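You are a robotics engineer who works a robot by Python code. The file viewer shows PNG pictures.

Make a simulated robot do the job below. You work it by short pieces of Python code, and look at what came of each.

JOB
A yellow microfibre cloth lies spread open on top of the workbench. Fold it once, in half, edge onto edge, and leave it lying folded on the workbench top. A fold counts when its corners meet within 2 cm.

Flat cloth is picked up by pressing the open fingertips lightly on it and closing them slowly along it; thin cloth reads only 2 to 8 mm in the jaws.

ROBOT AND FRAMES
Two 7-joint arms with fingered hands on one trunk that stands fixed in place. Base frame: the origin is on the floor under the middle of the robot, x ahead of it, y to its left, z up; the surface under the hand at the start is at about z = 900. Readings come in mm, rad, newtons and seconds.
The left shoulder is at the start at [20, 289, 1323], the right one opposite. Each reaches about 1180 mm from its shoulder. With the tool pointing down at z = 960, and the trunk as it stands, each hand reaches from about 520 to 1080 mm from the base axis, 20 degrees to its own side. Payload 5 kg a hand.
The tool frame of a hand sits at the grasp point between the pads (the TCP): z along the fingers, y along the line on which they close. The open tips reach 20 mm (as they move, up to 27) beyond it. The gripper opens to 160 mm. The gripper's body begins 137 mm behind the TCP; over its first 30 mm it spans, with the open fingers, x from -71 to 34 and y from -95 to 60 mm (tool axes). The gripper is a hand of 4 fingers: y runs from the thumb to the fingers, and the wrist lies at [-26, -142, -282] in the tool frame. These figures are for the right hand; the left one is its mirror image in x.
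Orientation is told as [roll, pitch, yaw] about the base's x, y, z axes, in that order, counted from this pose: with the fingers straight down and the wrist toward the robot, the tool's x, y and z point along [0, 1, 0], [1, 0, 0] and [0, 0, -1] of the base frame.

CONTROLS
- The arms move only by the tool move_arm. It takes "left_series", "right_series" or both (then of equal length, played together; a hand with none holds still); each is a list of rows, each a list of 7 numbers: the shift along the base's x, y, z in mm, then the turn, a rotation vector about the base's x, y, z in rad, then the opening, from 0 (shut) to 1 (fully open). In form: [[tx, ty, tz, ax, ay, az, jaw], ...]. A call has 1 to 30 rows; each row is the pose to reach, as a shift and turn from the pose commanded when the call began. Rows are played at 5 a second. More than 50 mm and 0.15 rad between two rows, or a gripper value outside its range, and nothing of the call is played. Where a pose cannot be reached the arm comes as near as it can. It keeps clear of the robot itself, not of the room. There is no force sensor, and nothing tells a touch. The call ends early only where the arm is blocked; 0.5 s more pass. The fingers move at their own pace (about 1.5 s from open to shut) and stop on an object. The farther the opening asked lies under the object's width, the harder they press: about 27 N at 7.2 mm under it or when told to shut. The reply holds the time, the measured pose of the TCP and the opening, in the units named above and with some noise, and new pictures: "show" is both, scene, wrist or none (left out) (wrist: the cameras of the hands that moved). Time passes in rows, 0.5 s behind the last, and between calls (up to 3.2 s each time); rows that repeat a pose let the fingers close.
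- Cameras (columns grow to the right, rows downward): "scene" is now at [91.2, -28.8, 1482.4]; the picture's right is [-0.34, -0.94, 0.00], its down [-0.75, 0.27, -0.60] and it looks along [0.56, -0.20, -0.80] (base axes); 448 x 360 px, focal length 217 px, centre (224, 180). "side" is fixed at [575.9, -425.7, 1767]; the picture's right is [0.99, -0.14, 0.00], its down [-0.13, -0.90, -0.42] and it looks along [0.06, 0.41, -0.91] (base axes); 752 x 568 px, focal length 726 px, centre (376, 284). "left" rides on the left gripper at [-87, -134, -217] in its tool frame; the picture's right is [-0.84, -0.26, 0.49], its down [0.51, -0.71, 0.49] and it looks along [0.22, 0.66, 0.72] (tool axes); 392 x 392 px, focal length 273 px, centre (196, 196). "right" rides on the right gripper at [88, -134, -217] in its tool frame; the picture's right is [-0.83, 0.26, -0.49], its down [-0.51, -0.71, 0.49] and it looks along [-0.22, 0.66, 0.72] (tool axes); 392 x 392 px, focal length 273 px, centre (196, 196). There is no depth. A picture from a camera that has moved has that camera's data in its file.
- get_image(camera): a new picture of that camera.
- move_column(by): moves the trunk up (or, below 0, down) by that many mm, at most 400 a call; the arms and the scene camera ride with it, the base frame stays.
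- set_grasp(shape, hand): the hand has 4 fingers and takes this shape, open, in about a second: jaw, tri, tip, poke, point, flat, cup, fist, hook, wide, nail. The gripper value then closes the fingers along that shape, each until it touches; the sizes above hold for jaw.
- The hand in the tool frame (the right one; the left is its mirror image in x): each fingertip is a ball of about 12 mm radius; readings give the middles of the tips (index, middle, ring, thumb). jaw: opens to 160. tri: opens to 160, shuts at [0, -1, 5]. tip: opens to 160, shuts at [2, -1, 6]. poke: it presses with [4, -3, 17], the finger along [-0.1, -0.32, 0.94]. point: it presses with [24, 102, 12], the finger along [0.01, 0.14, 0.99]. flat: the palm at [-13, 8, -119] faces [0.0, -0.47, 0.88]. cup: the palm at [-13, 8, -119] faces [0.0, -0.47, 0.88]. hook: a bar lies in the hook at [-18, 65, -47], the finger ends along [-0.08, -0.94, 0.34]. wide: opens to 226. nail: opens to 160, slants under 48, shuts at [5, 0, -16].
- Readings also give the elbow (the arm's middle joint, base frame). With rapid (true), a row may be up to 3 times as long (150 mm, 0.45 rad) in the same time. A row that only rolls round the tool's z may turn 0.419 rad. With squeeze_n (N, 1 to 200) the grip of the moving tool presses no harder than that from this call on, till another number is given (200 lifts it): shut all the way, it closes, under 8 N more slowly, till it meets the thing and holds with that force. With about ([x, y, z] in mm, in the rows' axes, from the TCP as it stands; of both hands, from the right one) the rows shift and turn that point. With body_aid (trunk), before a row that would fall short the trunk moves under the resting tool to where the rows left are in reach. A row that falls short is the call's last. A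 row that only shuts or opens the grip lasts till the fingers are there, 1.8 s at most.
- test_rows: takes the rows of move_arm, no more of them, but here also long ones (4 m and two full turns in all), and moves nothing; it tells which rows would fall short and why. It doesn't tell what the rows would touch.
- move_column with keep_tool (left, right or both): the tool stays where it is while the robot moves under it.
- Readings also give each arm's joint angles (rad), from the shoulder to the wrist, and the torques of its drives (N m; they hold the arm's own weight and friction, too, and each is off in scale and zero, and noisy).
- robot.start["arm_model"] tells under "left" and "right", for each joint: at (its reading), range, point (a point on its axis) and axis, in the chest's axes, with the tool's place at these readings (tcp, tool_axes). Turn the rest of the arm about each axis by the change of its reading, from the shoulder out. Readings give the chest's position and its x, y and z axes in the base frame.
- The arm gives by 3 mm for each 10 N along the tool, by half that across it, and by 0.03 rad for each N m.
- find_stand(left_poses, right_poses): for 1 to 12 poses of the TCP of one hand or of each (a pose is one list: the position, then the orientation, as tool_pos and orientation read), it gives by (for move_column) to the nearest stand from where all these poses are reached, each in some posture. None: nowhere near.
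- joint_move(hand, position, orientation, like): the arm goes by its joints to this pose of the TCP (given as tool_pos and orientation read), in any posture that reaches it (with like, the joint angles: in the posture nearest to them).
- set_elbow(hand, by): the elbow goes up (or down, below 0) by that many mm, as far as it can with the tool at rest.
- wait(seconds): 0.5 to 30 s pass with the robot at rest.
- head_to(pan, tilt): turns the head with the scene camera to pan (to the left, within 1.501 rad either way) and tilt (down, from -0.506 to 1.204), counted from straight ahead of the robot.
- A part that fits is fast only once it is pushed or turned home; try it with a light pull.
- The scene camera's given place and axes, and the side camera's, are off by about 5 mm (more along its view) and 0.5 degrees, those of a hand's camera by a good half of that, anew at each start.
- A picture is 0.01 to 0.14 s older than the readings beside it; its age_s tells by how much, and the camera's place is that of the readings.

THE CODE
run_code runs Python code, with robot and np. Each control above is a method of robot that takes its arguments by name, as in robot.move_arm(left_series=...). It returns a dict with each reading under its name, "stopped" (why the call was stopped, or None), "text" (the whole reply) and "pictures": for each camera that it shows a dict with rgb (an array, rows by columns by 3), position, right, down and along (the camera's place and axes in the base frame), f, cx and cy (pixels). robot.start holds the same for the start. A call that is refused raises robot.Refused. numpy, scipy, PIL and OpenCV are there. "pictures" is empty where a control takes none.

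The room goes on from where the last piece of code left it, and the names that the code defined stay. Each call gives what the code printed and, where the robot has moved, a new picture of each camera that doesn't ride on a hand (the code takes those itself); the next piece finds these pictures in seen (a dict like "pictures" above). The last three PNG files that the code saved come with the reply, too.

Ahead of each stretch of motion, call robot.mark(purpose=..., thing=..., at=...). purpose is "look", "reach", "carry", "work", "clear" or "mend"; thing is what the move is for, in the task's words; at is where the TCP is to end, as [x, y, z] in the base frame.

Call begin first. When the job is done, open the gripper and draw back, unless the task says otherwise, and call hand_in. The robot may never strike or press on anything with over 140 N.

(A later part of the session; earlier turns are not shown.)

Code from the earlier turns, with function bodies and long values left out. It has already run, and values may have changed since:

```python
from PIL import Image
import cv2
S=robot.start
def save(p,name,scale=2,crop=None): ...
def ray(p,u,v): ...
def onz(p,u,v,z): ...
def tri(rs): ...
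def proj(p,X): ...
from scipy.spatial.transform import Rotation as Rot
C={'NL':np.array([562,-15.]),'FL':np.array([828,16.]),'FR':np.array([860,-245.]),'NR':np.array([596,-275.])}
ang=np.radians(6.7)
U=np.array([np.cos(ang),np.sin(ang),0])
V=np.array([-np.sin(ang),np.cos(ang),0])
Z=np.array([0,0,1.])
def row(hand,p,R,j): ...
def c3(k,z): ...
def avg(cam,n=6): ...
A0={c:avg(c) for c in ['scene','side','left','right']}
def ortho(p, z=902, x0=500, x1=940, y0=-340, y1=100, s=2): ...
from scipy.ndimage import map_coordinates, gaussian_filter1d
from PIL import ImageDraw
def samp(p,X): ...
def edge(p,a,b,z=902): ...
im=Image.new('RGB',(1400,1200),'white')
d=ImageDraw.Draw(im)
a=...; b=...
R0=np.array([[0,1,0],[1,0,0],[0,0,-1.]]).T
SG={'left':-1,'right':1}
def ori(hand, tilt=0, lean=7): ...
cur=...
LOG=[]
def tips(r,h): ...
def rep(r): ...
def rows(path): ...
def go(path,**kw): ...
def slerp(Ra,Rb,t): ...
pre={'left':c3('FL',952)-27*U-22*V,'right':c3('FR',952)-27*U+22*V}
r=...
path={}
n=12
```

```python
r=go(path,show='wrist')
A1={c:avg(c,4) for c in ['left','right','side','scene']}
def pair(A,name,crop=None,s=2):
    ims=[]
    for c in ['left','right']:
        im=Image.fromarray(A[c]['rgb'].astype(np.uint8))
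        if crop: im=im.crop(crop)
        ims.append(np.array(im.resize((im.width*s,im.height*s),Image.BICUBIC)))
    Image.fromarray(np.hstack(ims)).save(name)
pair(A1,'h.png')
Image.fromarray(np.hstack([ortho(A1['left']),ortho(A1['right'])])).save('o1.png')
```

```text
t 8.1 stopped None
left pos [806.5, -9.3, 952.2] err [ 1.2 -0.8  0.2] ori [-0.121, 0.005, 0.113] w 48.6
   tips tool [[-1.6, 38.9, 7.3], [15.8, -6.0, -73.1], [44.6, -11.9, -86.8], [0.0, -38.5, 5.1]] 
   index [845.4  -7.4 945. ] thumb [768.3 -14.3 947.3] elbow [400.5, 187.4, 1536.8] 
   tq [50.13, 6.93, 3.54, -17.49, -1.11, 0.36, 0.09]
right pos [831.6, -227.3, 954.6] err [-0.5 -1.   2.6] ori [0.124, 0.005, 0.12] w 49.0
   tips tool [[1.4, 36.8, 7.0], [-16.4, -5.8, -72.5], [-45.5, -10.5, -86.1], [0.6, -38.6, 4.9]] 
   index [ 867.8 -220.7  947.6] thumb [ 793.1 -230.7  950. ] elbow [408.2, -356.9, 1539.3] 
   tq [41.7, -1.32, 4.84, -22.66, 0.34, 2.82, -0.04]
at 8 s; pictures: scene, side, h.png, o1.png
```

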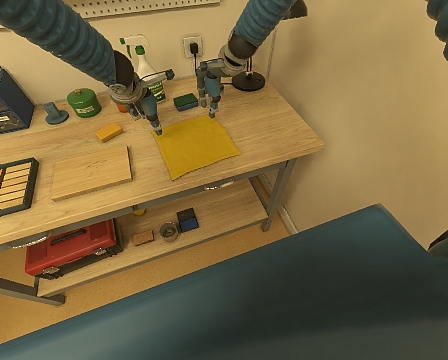

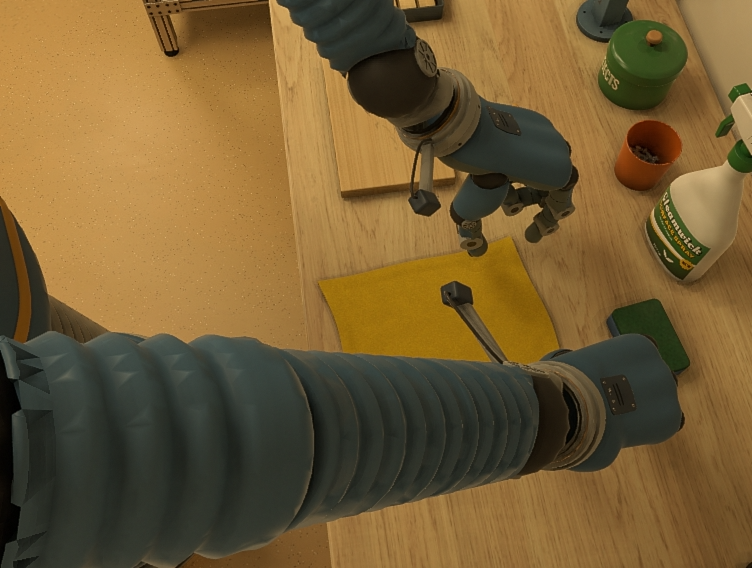

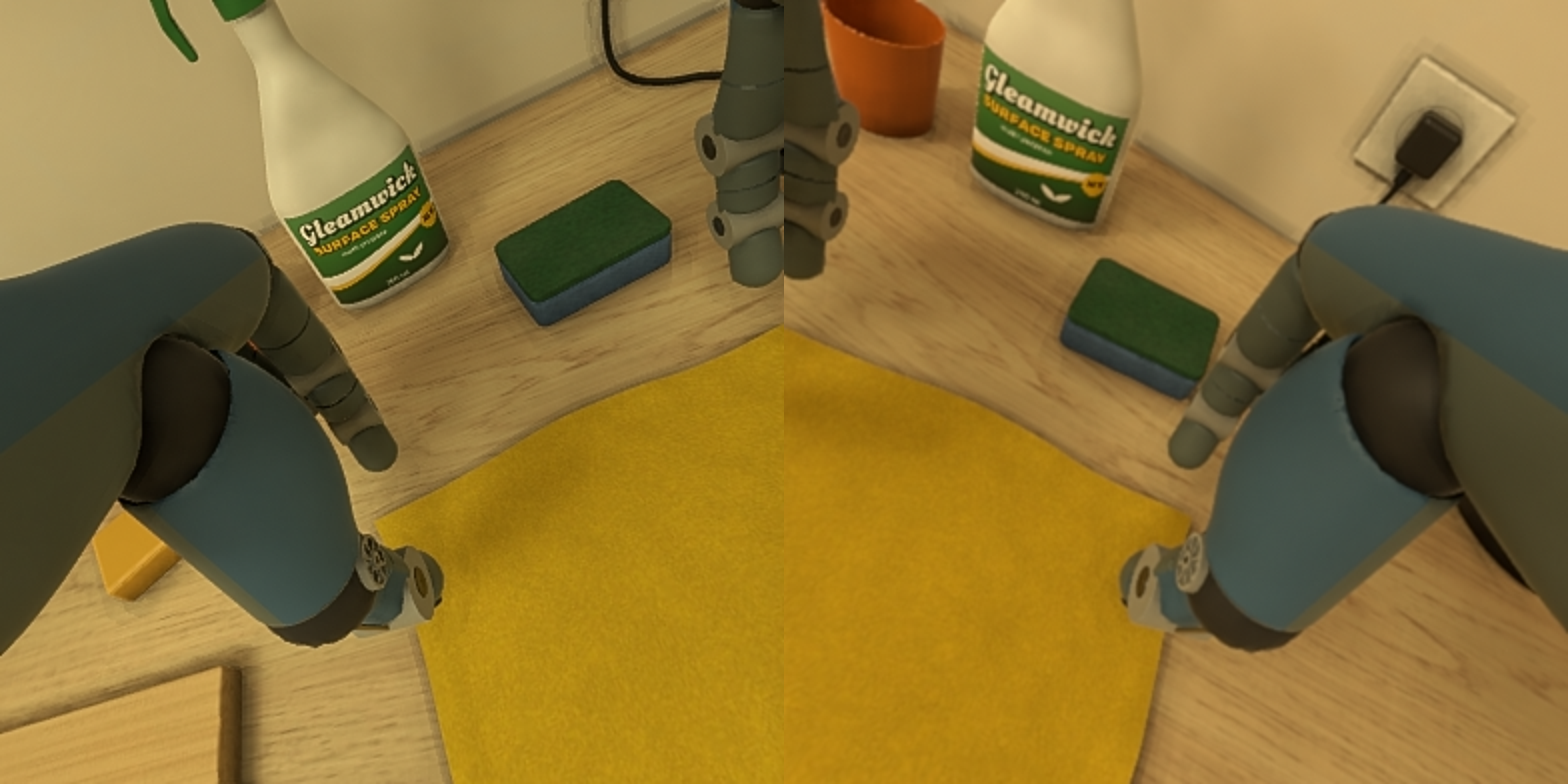

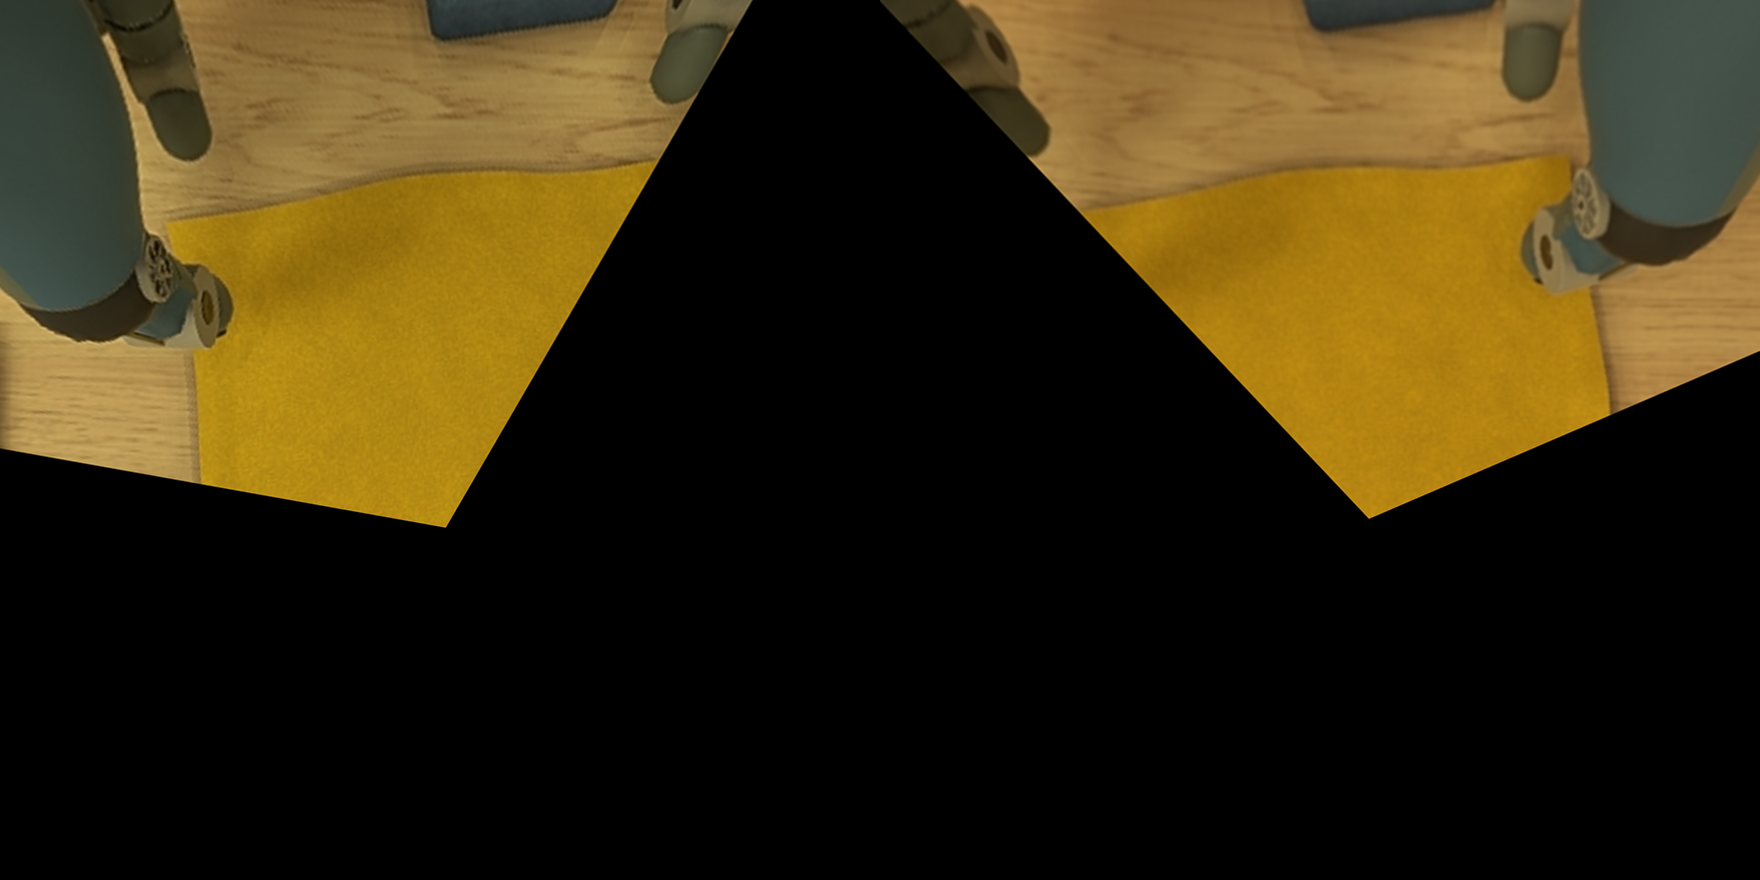

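```python
r=LOG[-1]
ims=[]
for c in ['left','right']:
    im=Image.fromarray(A1[c]['rgb'].astype(np.uint8)).resize((392*5,392*5),Image.BICUBIC);d=ImageDraw.Draw(im)
    for h in ['left','right']:
        for T in tips(r,h)[[0,3]]:
            u=proj(A1[c],T)*5; rad=12*273/((T-A1[c]['position'])@A1[c]['along'])*5
            d.ellipse([u[0]-rad,u[1]-rad,u[0]+rad,u[1]+rad],outline='red')
    ims.append(np.array(im.crop((700,950,1300,1650))))
Image.fromarray(np.hstack(ims)).save('h.png')
def patch(p,z,box):
    g=ortho(p,z,*box,s=2).astype(np.float32)[...,1]
    g=cv2.GaussianBlur(g,(0,0),1.5)-cv2.GaussianBlur(g,(0,0),8); return g
box=(866,905,-170,-40)
views={'L0':A0['left'],'R0':A0['right'],'L1':A1['left'],'R1':A1['right'],'side':A0['side']}
for a,b in [('L1','R1'),('L0','L1'),('R0','R1'),('L0','R0'),('side','L1'),('side','R1')]:
    out=[]
    for z in [894,897,900,903,906]:
        t=patch(views[a],z,box); big=patch(views[b],z,(box[0]-14,box[1]+14,box[2]-14,box[3]+14))
        m=cv2.matchTemplate(big,t,cv2.TM_CCOEFF_NORMED); i,j=np.unravel_index(m.argmax(),m.shape)
        out.append((z,float(-(i-28)/2),float(-(j-28)/2),round(float(m.max()),2)))
    print(a,b,out)
print('FL',onz(A1['left'],376/2,520/2,902),tri([ray(A1['left'],376/2,520/2),ray(A0['left'],501/2,377/2)]))
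print('FR',onz(A1['right'],(1191-784)/2,514/2,902),tri([ray(A1['right'],(1191-784)/2,514/2),ray(A0['right'],288/2,286/2)]))
```

```text
L1 R1 [(894, 3.0, 3.0, 0.89), (897, 3.0, 2.0, 0.9), (900, 3.5, 1.0, 0.87), (903, 3.5, 0.0, 0.88), (906, 3.5, -1.5, 0.9)]
L0 L1 [(894, -3.0, 1.0, 0.84), (897, -2.0, 0.5, 0.86), (900, -1.5, 0.0, 0.88), (903, -1.0, -1.0, 0.88), (906, -0.5, -1.5, 0.9)]
R0 R1 [(894, -2.0, 1.0, 0.62), (897, 0.0, 2.0, 0.65), (900, 1.0, 2.0, 0.81), (903, 2.5, 2.5, 0.81), (906, 3.5, 3.0, 0.84)]
L0 R0 [(894, 1.5, 3.0, 0.79), (897, 1.0, 1.0, 0.79), (900, 0.5, -1.0, 0.8), (903, 0.5, -3.0, 0.81), (906, 0.0, -5.0, 0.84)]
side L1 [(894, 7.5, 5.5, 0.94), (897, 6.5, 7.0, 0.94), (900, 5.0, 8.0, 0.92), (903, 4.0, 9.5, 0.92), (906, 3.0, 10.5, 0.88)]
side R1 [(894, 10.5, 8.5, 0.88), (897, 9.5, 9.0, 0.89), (900, 8.5, 9.0, 0.9), (903, 7.5, 9.5, 0.9), (906, 6.5, 10.0, 0.9)]
FL [829.4  16.1 902. ] (array([828.7,  15.5, 902.9]), [0.3, 0.3])
FR [ 864.7 -242.6  902. ] (array([ 868.8, -244.2,  895.6]), [0.1, 0.1])
at 8 s; pictures: h.png
```

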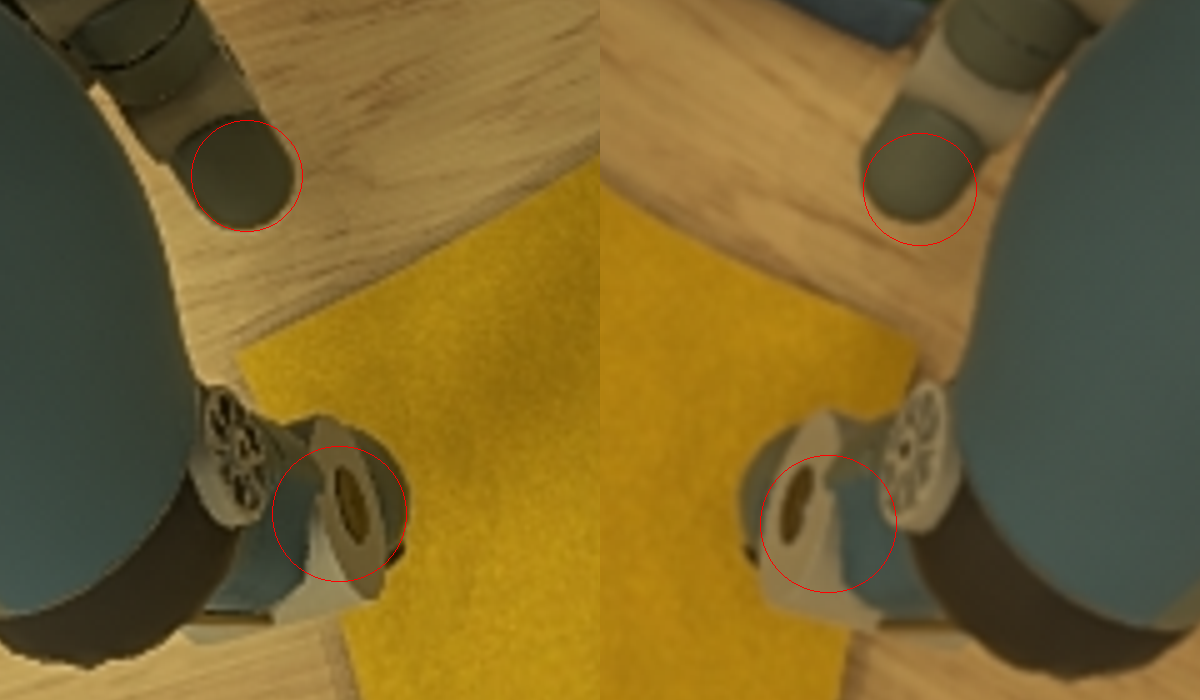

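```python
gp={'left':pre['left']-2.0*U+0.5*V,'right':pre['right']+0.5*V}
robot.mark(purpose='reach',thing='far corners of the yellow cloth',at=[float(gp['right'][0]),float(gp['right'][1]),918.])
j0=50/160
path={h:[(np.array([*gp[h][:2],z]),ori(h),j0) for z in [940,930,924,921,919]] for h in gp}
r=go(path)
A2={c:avg(c,3) for c in ['left','right']}
pair(A2,'h.png',(120,170,280,340),5)
print(A2['left']['position']-A1['left']['position'],A2['right']['position']-A1['right']['position'])
```

```text
t 9.5 stopped None
left pos [806.7, -9.7, 922.0] err [ 3.5 -1.5  3. ] ori [-0.121, 0.005, 0.113] w 49.1
   tips tool [[-1.6, 38.9, 7.3], [15.8, -6.0, -73.1], [44.6, -11.9, -86.8], [0.0, -38.5, 5.1]] 
   index [845.6  -7.8 914.8] thumb [768.5 -14.7 917.1] elbow [416.1, 198.6, 1508.1] 
   tq [48.14, 4.25, 4.14, -16.8, -1.34, 0.72, 0.07]
right pos [831.5, -226.1, 922.9] err [-0.6 -0.3  3.9] ori [0.124, 0.006, 0.119] w 49.2
   tips tool [[1.4, 36.8, 7.0], [-16.4, -5.8, -72.5], [-45.5, -10.5, -86.1], [0.6, -38.6, 4.9]] 
   index [ 867.7 -219.5  915.9] thumb [ 793.  -229.5  918.3] elbow [420.3, -363.8, 1513.6] 
   tq [38.57, -2.9, 4.97, -22.19, 0.18, 2.88, 0.05]
[ -1.1   0.6 -30.1] [ -0.4  -0.4 -30.2]
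at 9 s; pictures: scene, side, h.png
```

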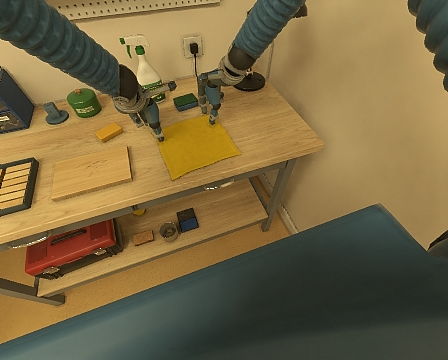

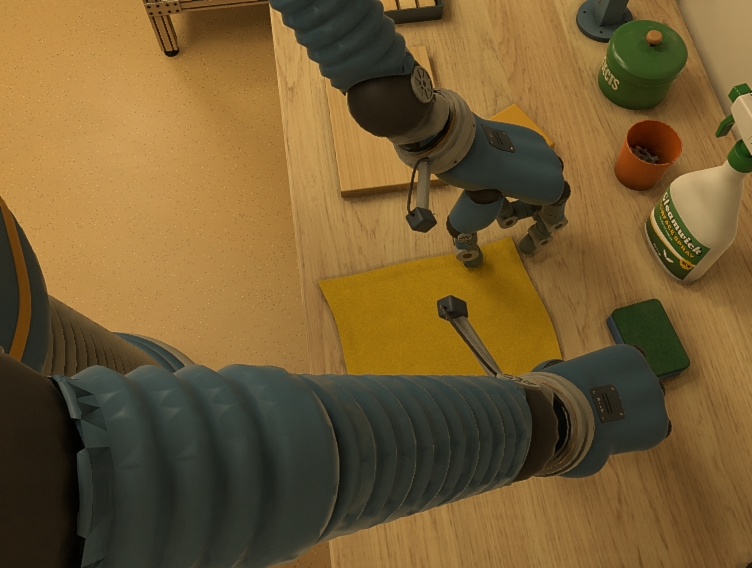

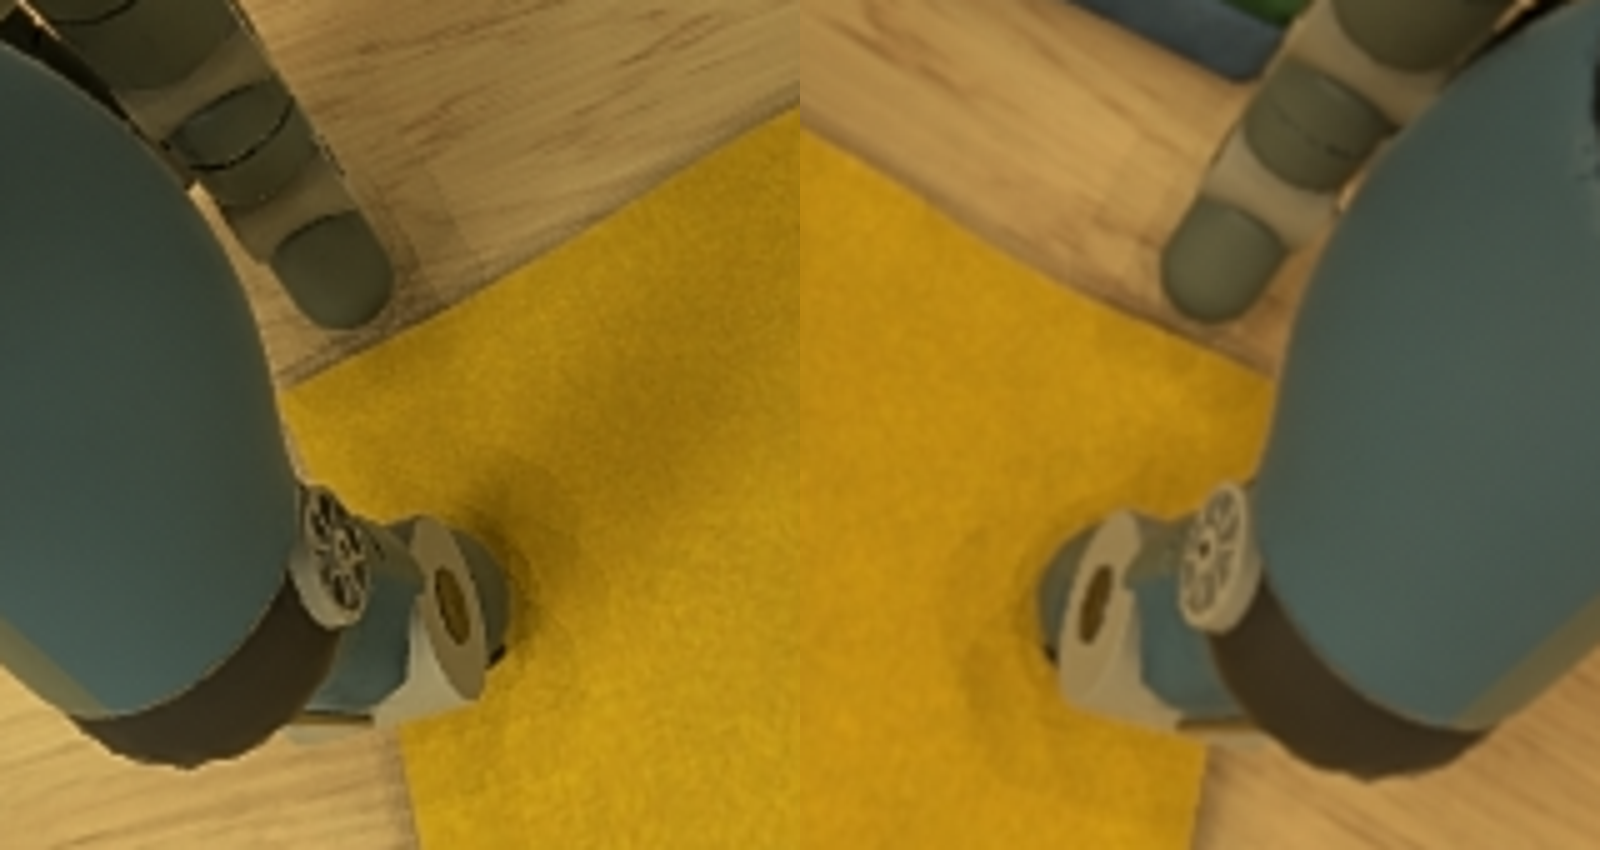

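```python
def jac(r,h):
    m=S['arm_model'][h]; q=np.array(r[h+'_joint angles'])-np.array(m['at'])
    Rm=np.eye(3);t=np.zeros(3);ax=[];pt=[]
    for i in range(7):
        a=Rm@np.array(m['axis'][i]);p=Rm@np.array(m['point'][i])+t
        ax.append(a);pt.append(p)
        Ri=Rot.from_rotvec(a/np.linalg.norm(a)*q[i]).as_matrix()
        Rm=Ri@Rm;t=Ri@(t-p)+p
    tcp=Rm@np.array(m['tcp'])+t
    return np.array([np.cross(a,tcp-p)/1000 for a,p in zip(ax,pt)])
path={h:[(np.array([*gp[h][:2],z]),ori(h),j0) for z in [917.5,916]] for h in gp}
r=go(path)
with np.printoptions(precision=2):
  for h in gp:
    print(h,'dtq',np.array(r[h+'_joint torques'])-np.array(LOG[-2][h+'_joint torques']),'per N up',-jac(r,h)[:,2])
A3={c:avg(c,3) for c in ['left','right']}
pair(A3,'h.png',(120,170,280,340),5)
print(A3['left']['position']-A2['left']['position'],A3['right']['position']-A2['right']['position'])
```

```text
t 10.1 stopped None
left pos [804.9, -8.7, 922.1] err [ 1.7 -0.5  6.1] ori [-0.121, 0.008, 0.11] w 49.2
   tips tool [[-1.6, 38.9, 7.3], [15.8, -6.0, -73.1], [44.6, -11.9, -86.8], [0.0, -38.5, 5.1]] 
   index [843.8  -6.9 914.7] thumb [766.7 -13.5 917.3] elbow [417.8, 197.3, 1508.4] 
   tq [46.2, 5.66, 4.34, -13.9, -1.24, 0.68, 0.06]
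right pos [831.4, -225.4, 921.1] err [-0.7  0.4  5.1] ori [0.122, 0.006, 0.119] w 49.4
   tips tool [[1.4, 36.8, 7.0], [-16.4, -5.8, -72.5], [-45.5, -10.5, -86.1], [0.6, -38.6, 4.9]] 
   index [ 867.6 -218.8  914.1] thumb [ 792.9 -228.8  916.5] elbow [421.2, -361.5, 1516.9] 
   tq [36.49, -2.97, 4.61, -19.93, 0.03, 2.75, -0.07]
left dtq [-1.94  1.41  0.2   2.9   0.1  -0.04 -0.01] per N up [-0.78 -0.15 -0.12  0.42  0.03 -0.   -0.02]
right dtq [-2.08 -0.07 -0.36  2.26 -0.15 -0.13 -0.12] per N up [-0.81 -0.03 -0.2   0.39 -0.02 -0.08 -0.02]
[-0.1  0.1 -0.5] [-1.7  0.7 -1.3]
at 10 s; pictures: scene, side, h.png
```

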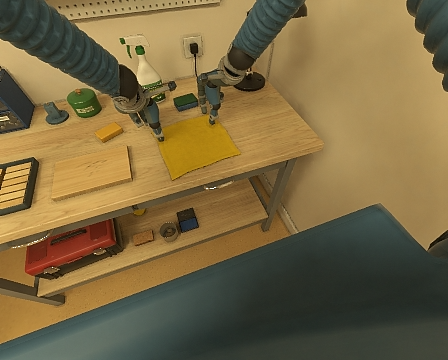

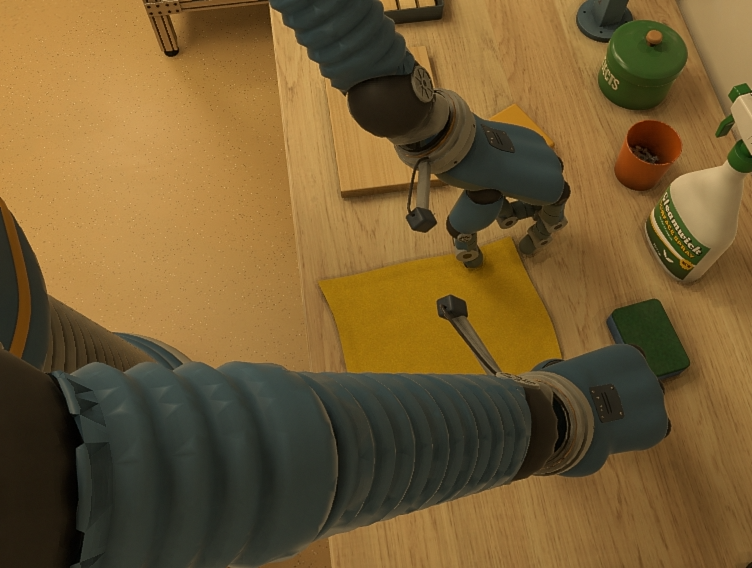

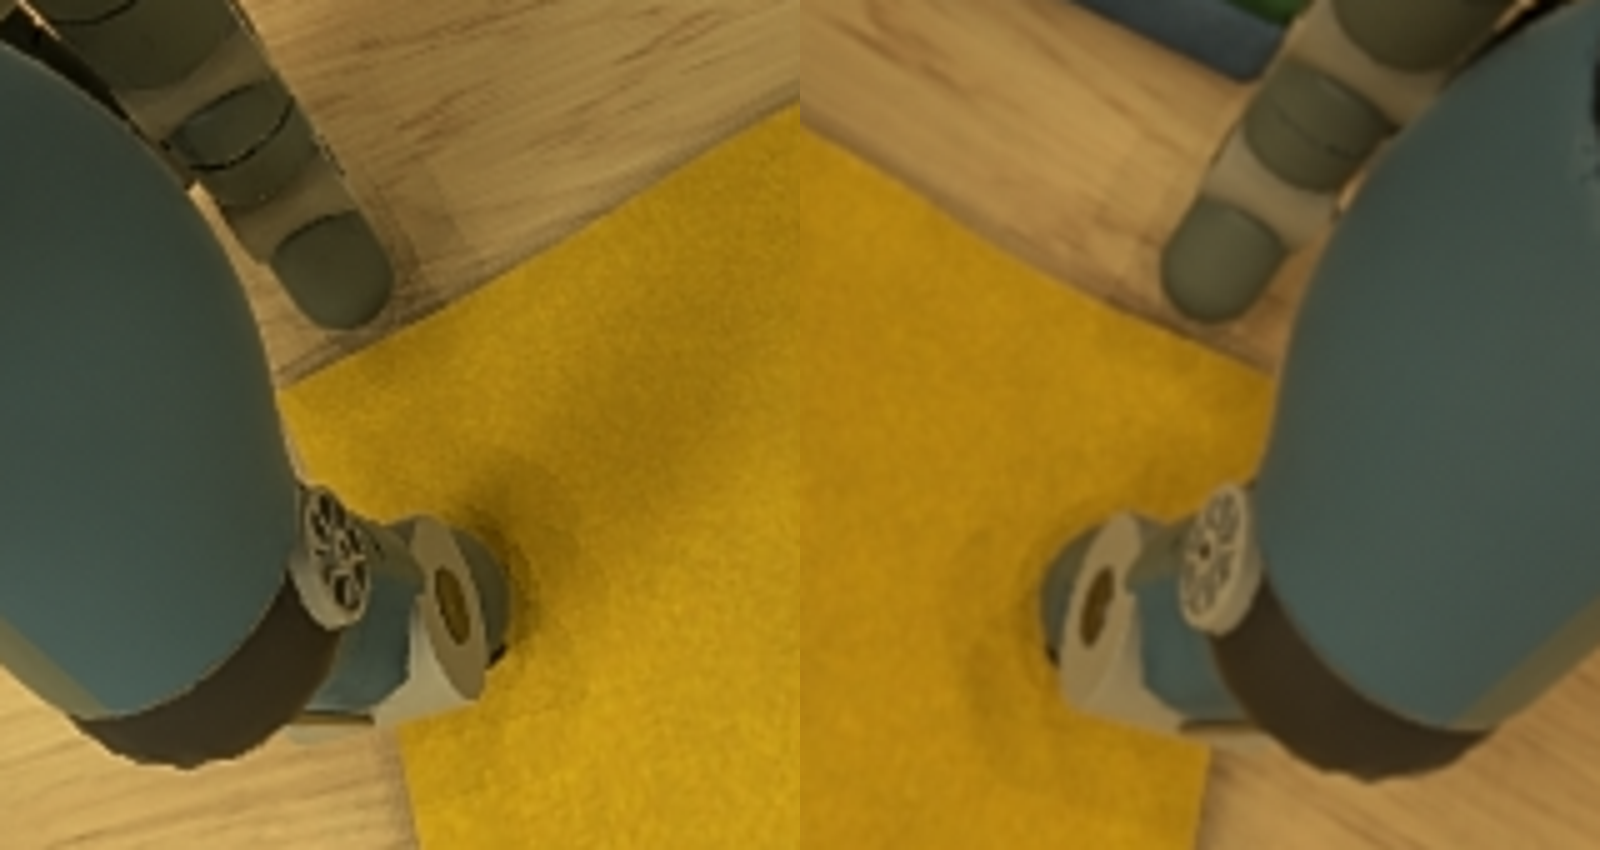

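```python
A3={c:avg(c,10) for c in ['left','right','side']}
def zoom(p,X,half=22,s=14):
    u=proj(p,X); x0=int(u[0])-half;y0=int(u[1])-half
    im=Image.fromarray(p['rgb'].astype(np.uint8)).crop((x0,y0,x0+2*half,y0+2*half)).resize((2*half*s,2*half*s),Image.BICUBIC)
    a=np.array(im).astype(float); a=255*(a/255)**0.7
    im=Image.fromarray(a.astype(np.uint8)); d=ImageDraw.Draw(im)
    c=(u-[x0,y0])*s; rad=12*p['f']/((X-p['position'])@p['along'])*s
    d.ellipse([c[0]-rad,c[1]-rad,c[0]+rad,c[1]+rad],outline='red')
    print(x0,y0,u,rad/s); return np.array(im)
TL=tips(r,'left');TR=tips(r,'right')
Image.fromarray(np.vstack([np.hstack([zoom(A3['left'],TL[0]),zoom(A3['right'],TL[0]),zoom(A3['side'],TL[0])]),
 np.hstack([zoom(A3['right'],TR[0]),zoom(A3['left'],TR[0]),zoom(A3['side'],TL[3])])])).save('z.png')
pair(A3,'h.png')
```

```text
166 202 [188.9 224.6] 11.123303948300263
-13 109 [  9.9 131.6] 12.28665999408434
509 219 [531.7 241.3] 9.046493461707286
180 204 [202.6 226.3] 11.156597054607525
359 109 [381.5 131.2] 12.251070553105887
453 230 [475.8 252.1] 9.137737753999707
at 10 s; pictures: z.png, h.png
```

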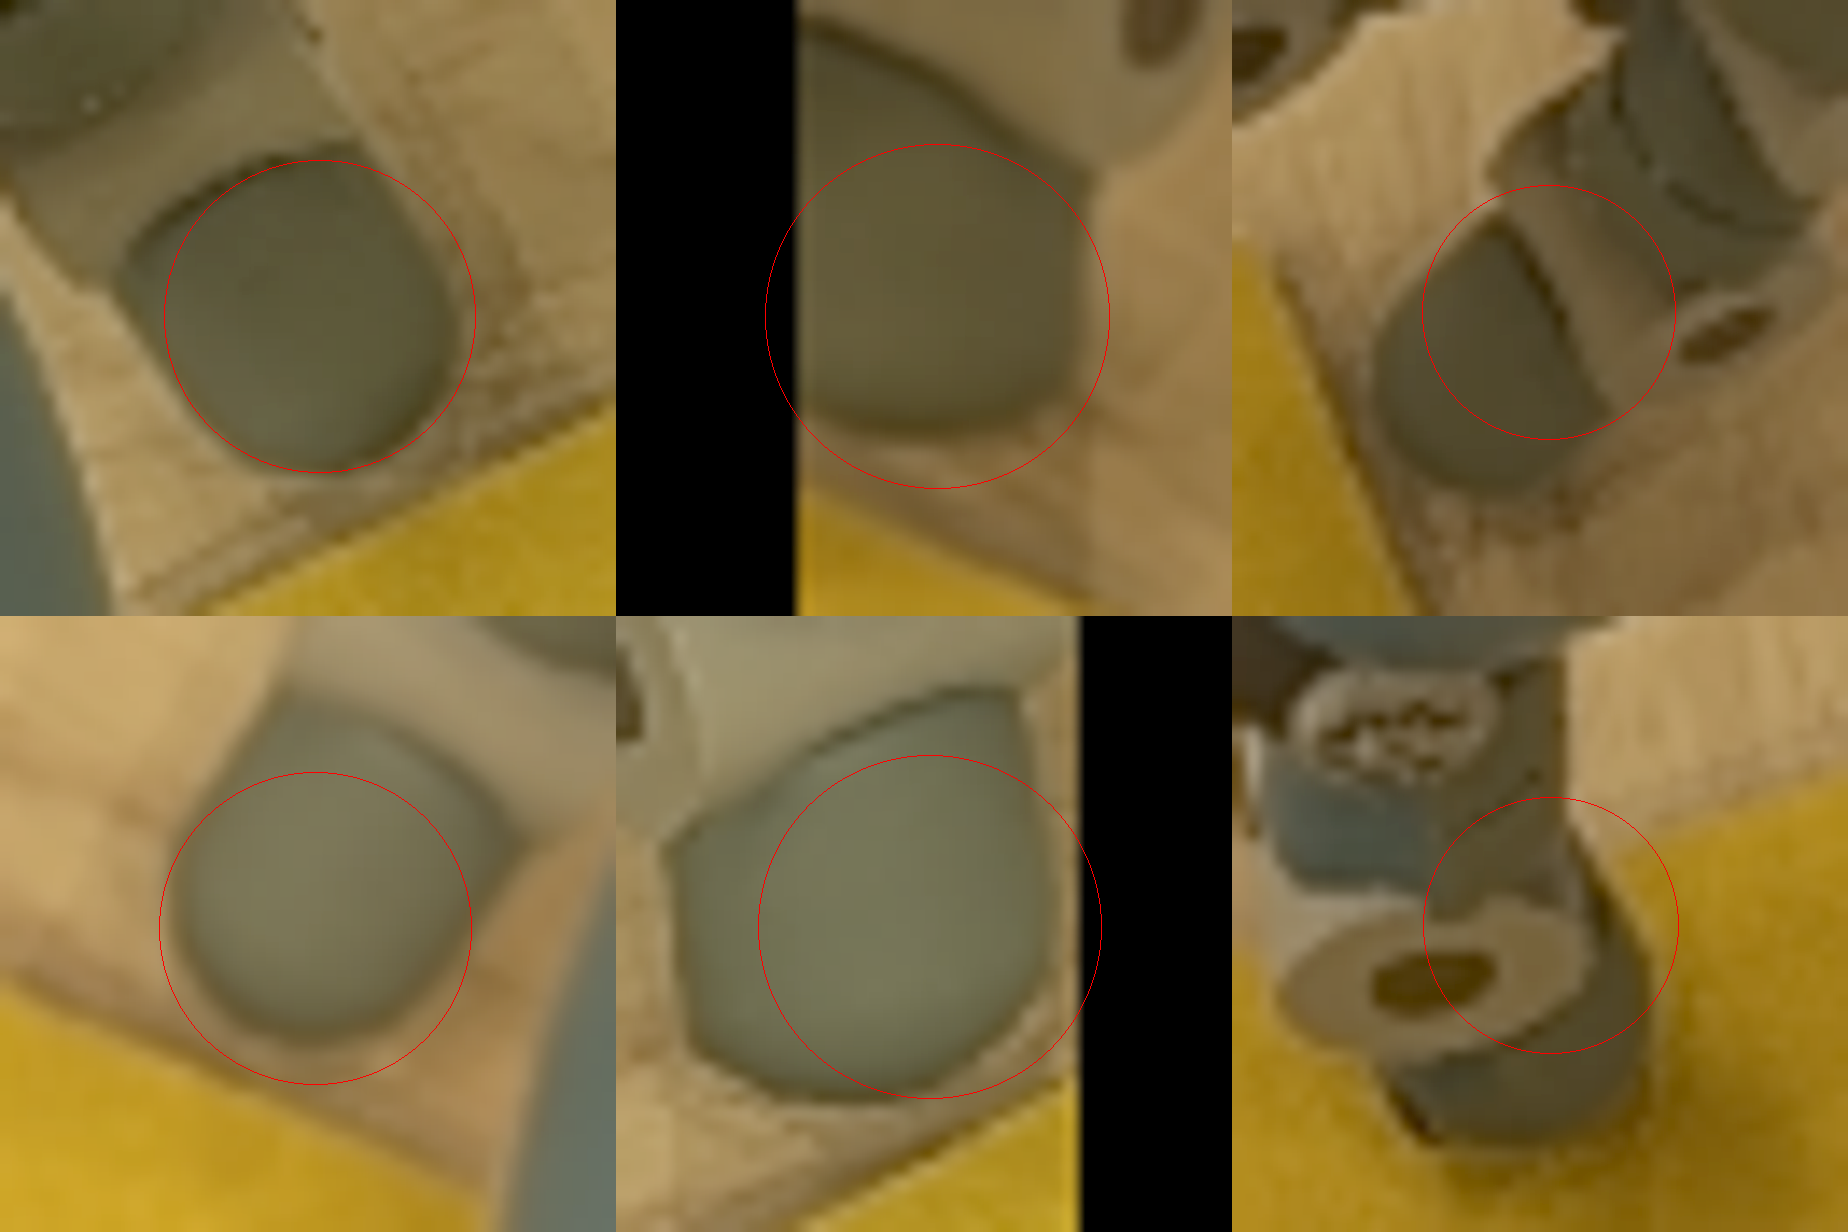

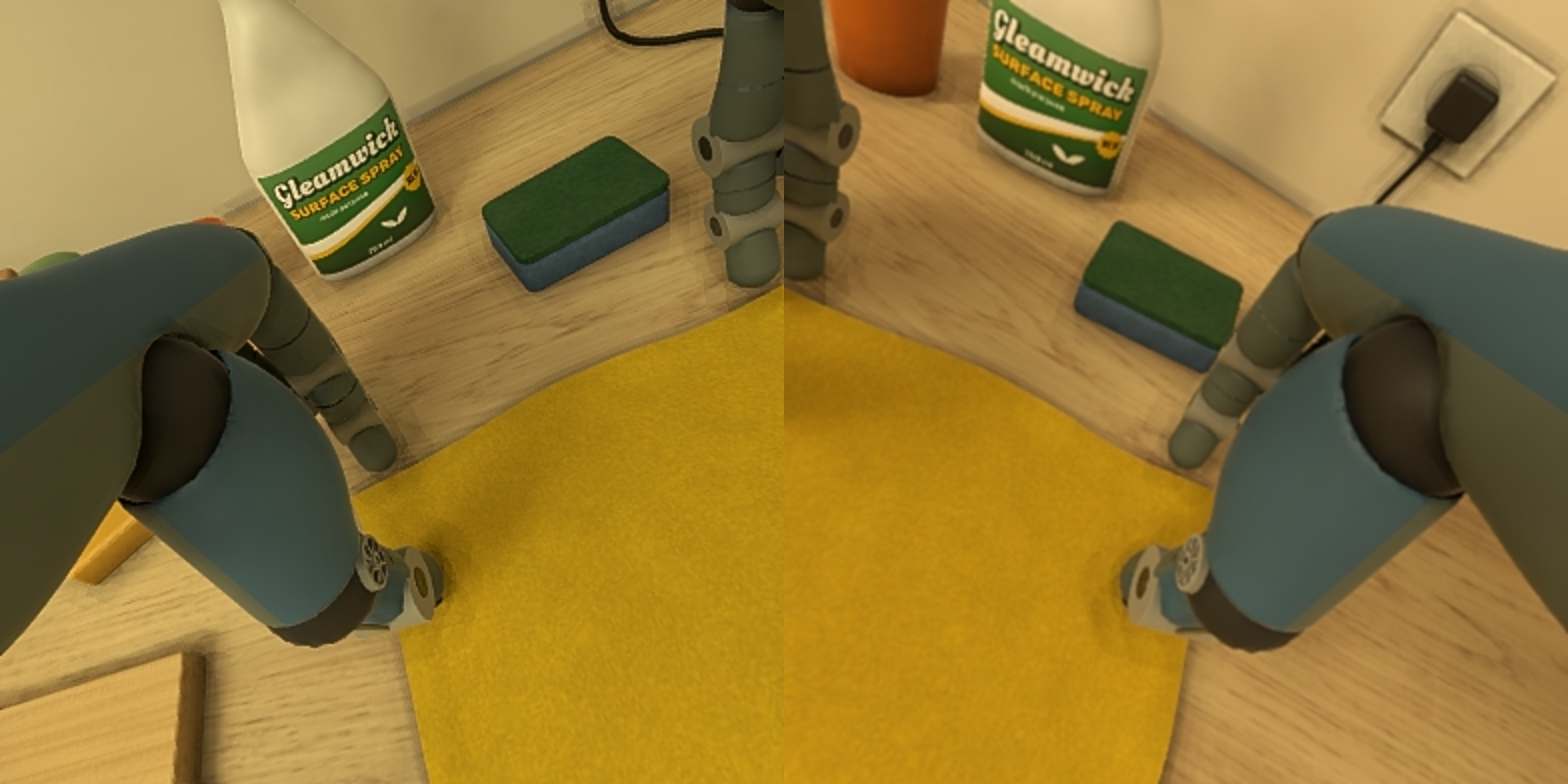

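```python
def shift(pa,pb,box,z=900):
    t=patch(pa,z,box); big=patch(pb,z,(box[0]-14,box[1]+14,box[2]-14,box[3]+14))
    m=cv2.matchTemplate(big,t,cv2.TM_CCOEFF_NORMED); i,j=np.unravel_index(m.argmax(),m.shape)
    def sub(a,b,c): return 0.5*(a-c)/(a-2*b+c)
    di=sub(m[i-1,j],m[i,j],m[i+1,j]);dj=sub(m[i,j-1],m[i,j],m[i,j+1])
    return np.array([-(i+di-28)/2,-(j+dj-28)/2,0]),m.max()
with np.printoptions(precision=2):
    sh,q=shift(A3['left'],A3['side'],(858,900,-95,-35));print(sh,q)
    o,d=ray(A3['side'],527.1,246.1)
    print('L idx, left+side',tri([ray(A3['left'],188.5,226.1),(o-sh,d)]))
    sh,q=shift(A3['left'],A3['right'],(858,900,-95,-40));print(sh,q)
    o,d=ray(A3['right'],-13+(915-616)/14,109+295/14)
    print('L idx, left+right',tri([ray(A3['left'],188.5,226.1),(o-sh,d)]))
    sh,q=shift(A3['right'],A3['left'],(872,905,-190,-130));print(sh,q)
    o,d=ray(A3['left'],359+(865-616)/14,109+(950-616)/14)
    print('R idx',tri([ray(A3['right'],180+312/14,204+(905-616)/14),(o-sh,d)]))
    sh,q=shift(A3['left'],A3['side'],(770,815,-110,-50));print('cloth tex',sh,q)
```

```text
[-5.04 -7.88  0.  ] 0.9027489
L idx, left+side (array([840.17,  -6.93, 917.82]), [0.3, 0.3])
[2.69 0.82 0.  ] 0.83697474
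L idx, left+right (array([840.51,  -6.91, 916.79]), [0.2, 0.2])
[-2.3  1.6  0. ] 0.9016634
R idx (array([ 873.09, -218.45,  909.83]), [0.4, 0.4])
cloth tex [-7.4  -6.82  0.  ] 0.8830857
at 10 s; pictures: none, as the robot has not moved
```

```python
def Rm(R): return R.as_matrix()@R0
def thumb_tool(w): return np.array([0,-13.5-w/2,5.])
TH={h:cur[h][0]+Rm(cur[h][1])@thumb_tool(50) for h in gp}
def pose_th(h,w,tilt,dz=0,du=0):
    R=ori(h,tilt); return (TH[h]+dz*Z+du*U-Rm(R)@thumb_tool(w),R,w/160)
robot.mark(purpose='work',thing='pinch the far edge of the yellow cloth',at=[float(v) for v in pose_th('right',0,-3)[0]])
path={h:[pose_th(h,50,-1.5,0.5),pose_th(h,46.5,-3,1),pose_th(h,43,-3,1),pose_th(h,39.5,-3,1),pose_th(h,36,-3,1)] for h in gp}
r=go(path)
A4={c:avg(c,4) for c in ['left','right','side']}
pair(A4,'h.png',(120,170,280,340),5)
save(A4['side'],'side.png',6,(420,190,580,330))
```

```text
t 11.8 stopped None
left pos [798.2, -10.0, 920.2] err [ 1.7 -1.   4.9] ori [-0.124, 0.053, 0.115] w 23.9
   tips tool [[-3.1, 18.9, 4.7], [14.6, -5.4, -89.7], [44.5, -8.2, -101.8], [-1.5, -22.7, 3.0]] 
   index [817.1 -11.5 914.9] thumb [775.7 -14.5 918.6] elbow [421.6, 211.1, 1506.0] 
   tq [46.83, 5.55, 4.65, -15.04, -1.18, 0.23, 0.17]
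right pos [824.7, -225.4, 919.6] err [-0.6  1.2  4.3] ori [0.126, 0.051, 0.118] w 25.0
   tips tool [[2.8, 18.6, 5.5], [-15.2, -4.7, -90.9], [-44.7, -7.9, -101.9], [0.8, -20.4, 2.5]] 
   index [ 842.5 -219.8  913.6] thumb [ 804.2 -226.7  918.3] elbow [420.2, -349.5, 1516.1] 
   tq [37.77, -1.9, 2.45, -21.31, 0.28, 2.47, -0.03]
at 12 s; pictures: scene, side, h.png, side.png
```

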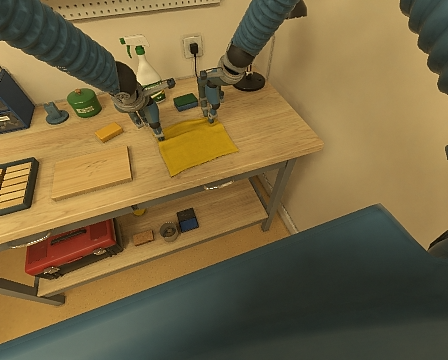

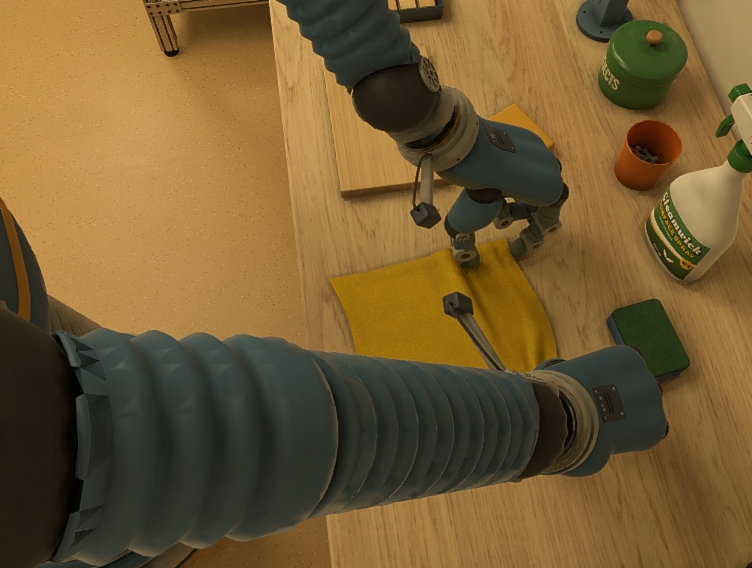

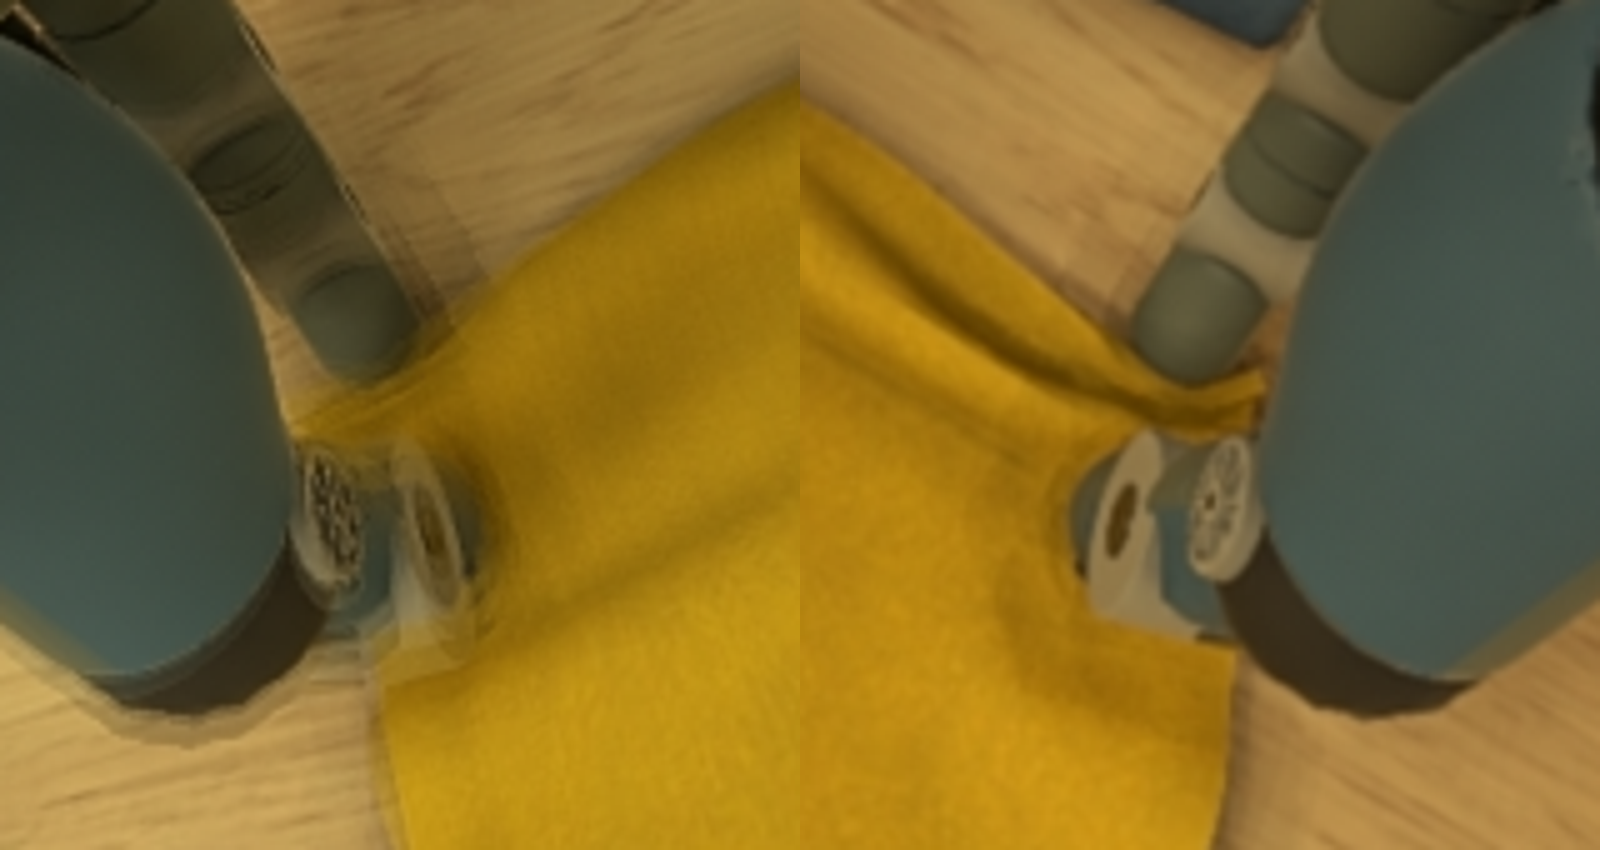

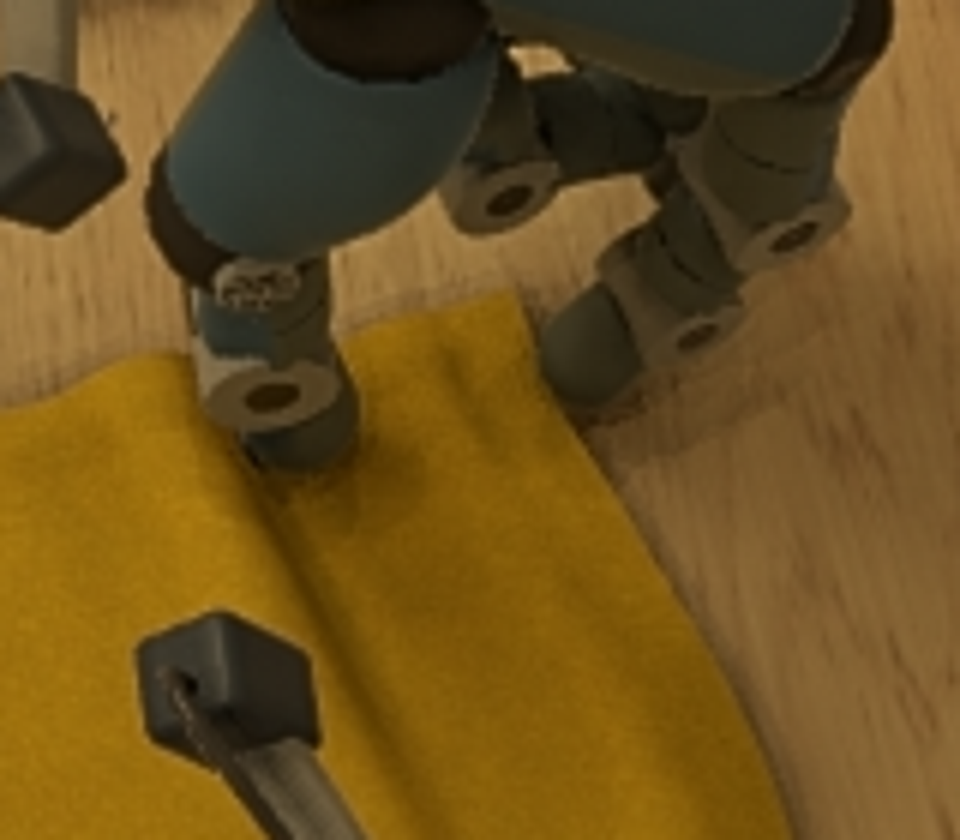

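```python
print(r['text'])
A4={c:avg(c,3) for c in ['left','right','side','scene']}
pair(A4,'h.png',(120,170,280,340),5)
pair(A4,'h2.png')
save(A4['side'],'side.png',4,(310,190,600,400))
print(robot.test_rows(left_series=[[0,0,0,0,0,0,36/160]],right_series=[[0,0,0,0,0,0,36/160]])['text'])
```

```text
clock: 11.8
left_tool_pos: [798.2, -10.0, 920.2]
left_orientation: [-0.124, 0.053, 0.115]
left_width: 23.9
left_shape: tip
left_fingertips: [[-3.1, 18.9, 4.7], [14.6, -5.4, -89.7], [44.5, -8.2, -101.8], [-1.5, -22.7, 3.0]]
left_joint angles: [2.072, -0.147, 0.408, 1.443, 1.585, 0.387, -1.316]
left_joint torques: [46.83, 5.55, 4.65, -15.04, -1.18, 0.23, 0.17]
left_elbow: [421.6, 211.1, 1506.0]
right_tool_pos: [824.7, -225.4, 919.6]
right_orientation: [0.126, 0.051, 0.118]
right_width: 25.0
right_shape: tip
right_fingertips: [[2.8, 18.6, 5.5], [-15.2, -4.7, -90.9], [-44.7, -7.9, -101.9], [0.8, -20.4, 2.5]]
right_joint angles: [2.098, 0.143, 0.147, 1.473, 0.435, -0.063, -0.609]
right_joint torques: [37.77, -1.9, 2.45, -21.31, 0.28, 2.47, -0.03]
right_elbow: [420.2, -349.5, 1516.1]
left joints allow a turn about the tool's z of: [1.745, -1.396]
right joints allow a turn about the tool's z of: [0.524, -1.396]
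trunk travel left (down, up): [-325.0, 365.0]
chest position: [11.0, -2.4, 1321.9]
chest axes: [[1.0, 0.0001, -0.0083], [-0.0001, 1.0, 0.0014], [0.0083, -0.0014, 1.0]]
head pan, tilt: [-0.344, 0.922]
every row is in reach
left fingertips at the last pose, as now bent (base frame): [[828.0, -7.0, 911.0], [791.0, 16.0, 992.0], [783.0, 45.0, 1000.0], [759.0, -14.0, 915.0]]
right fingertips at the last pose, as now bent (base frame): [[844.0, -220.0, 911.0], [825.0, -251.0, 995.0], [825.0, -282.0, 1003.0], [801.0, -228.0, 914.0]]
at 12 s; pictures: scene, side, h.png, h2.png, side.png
```

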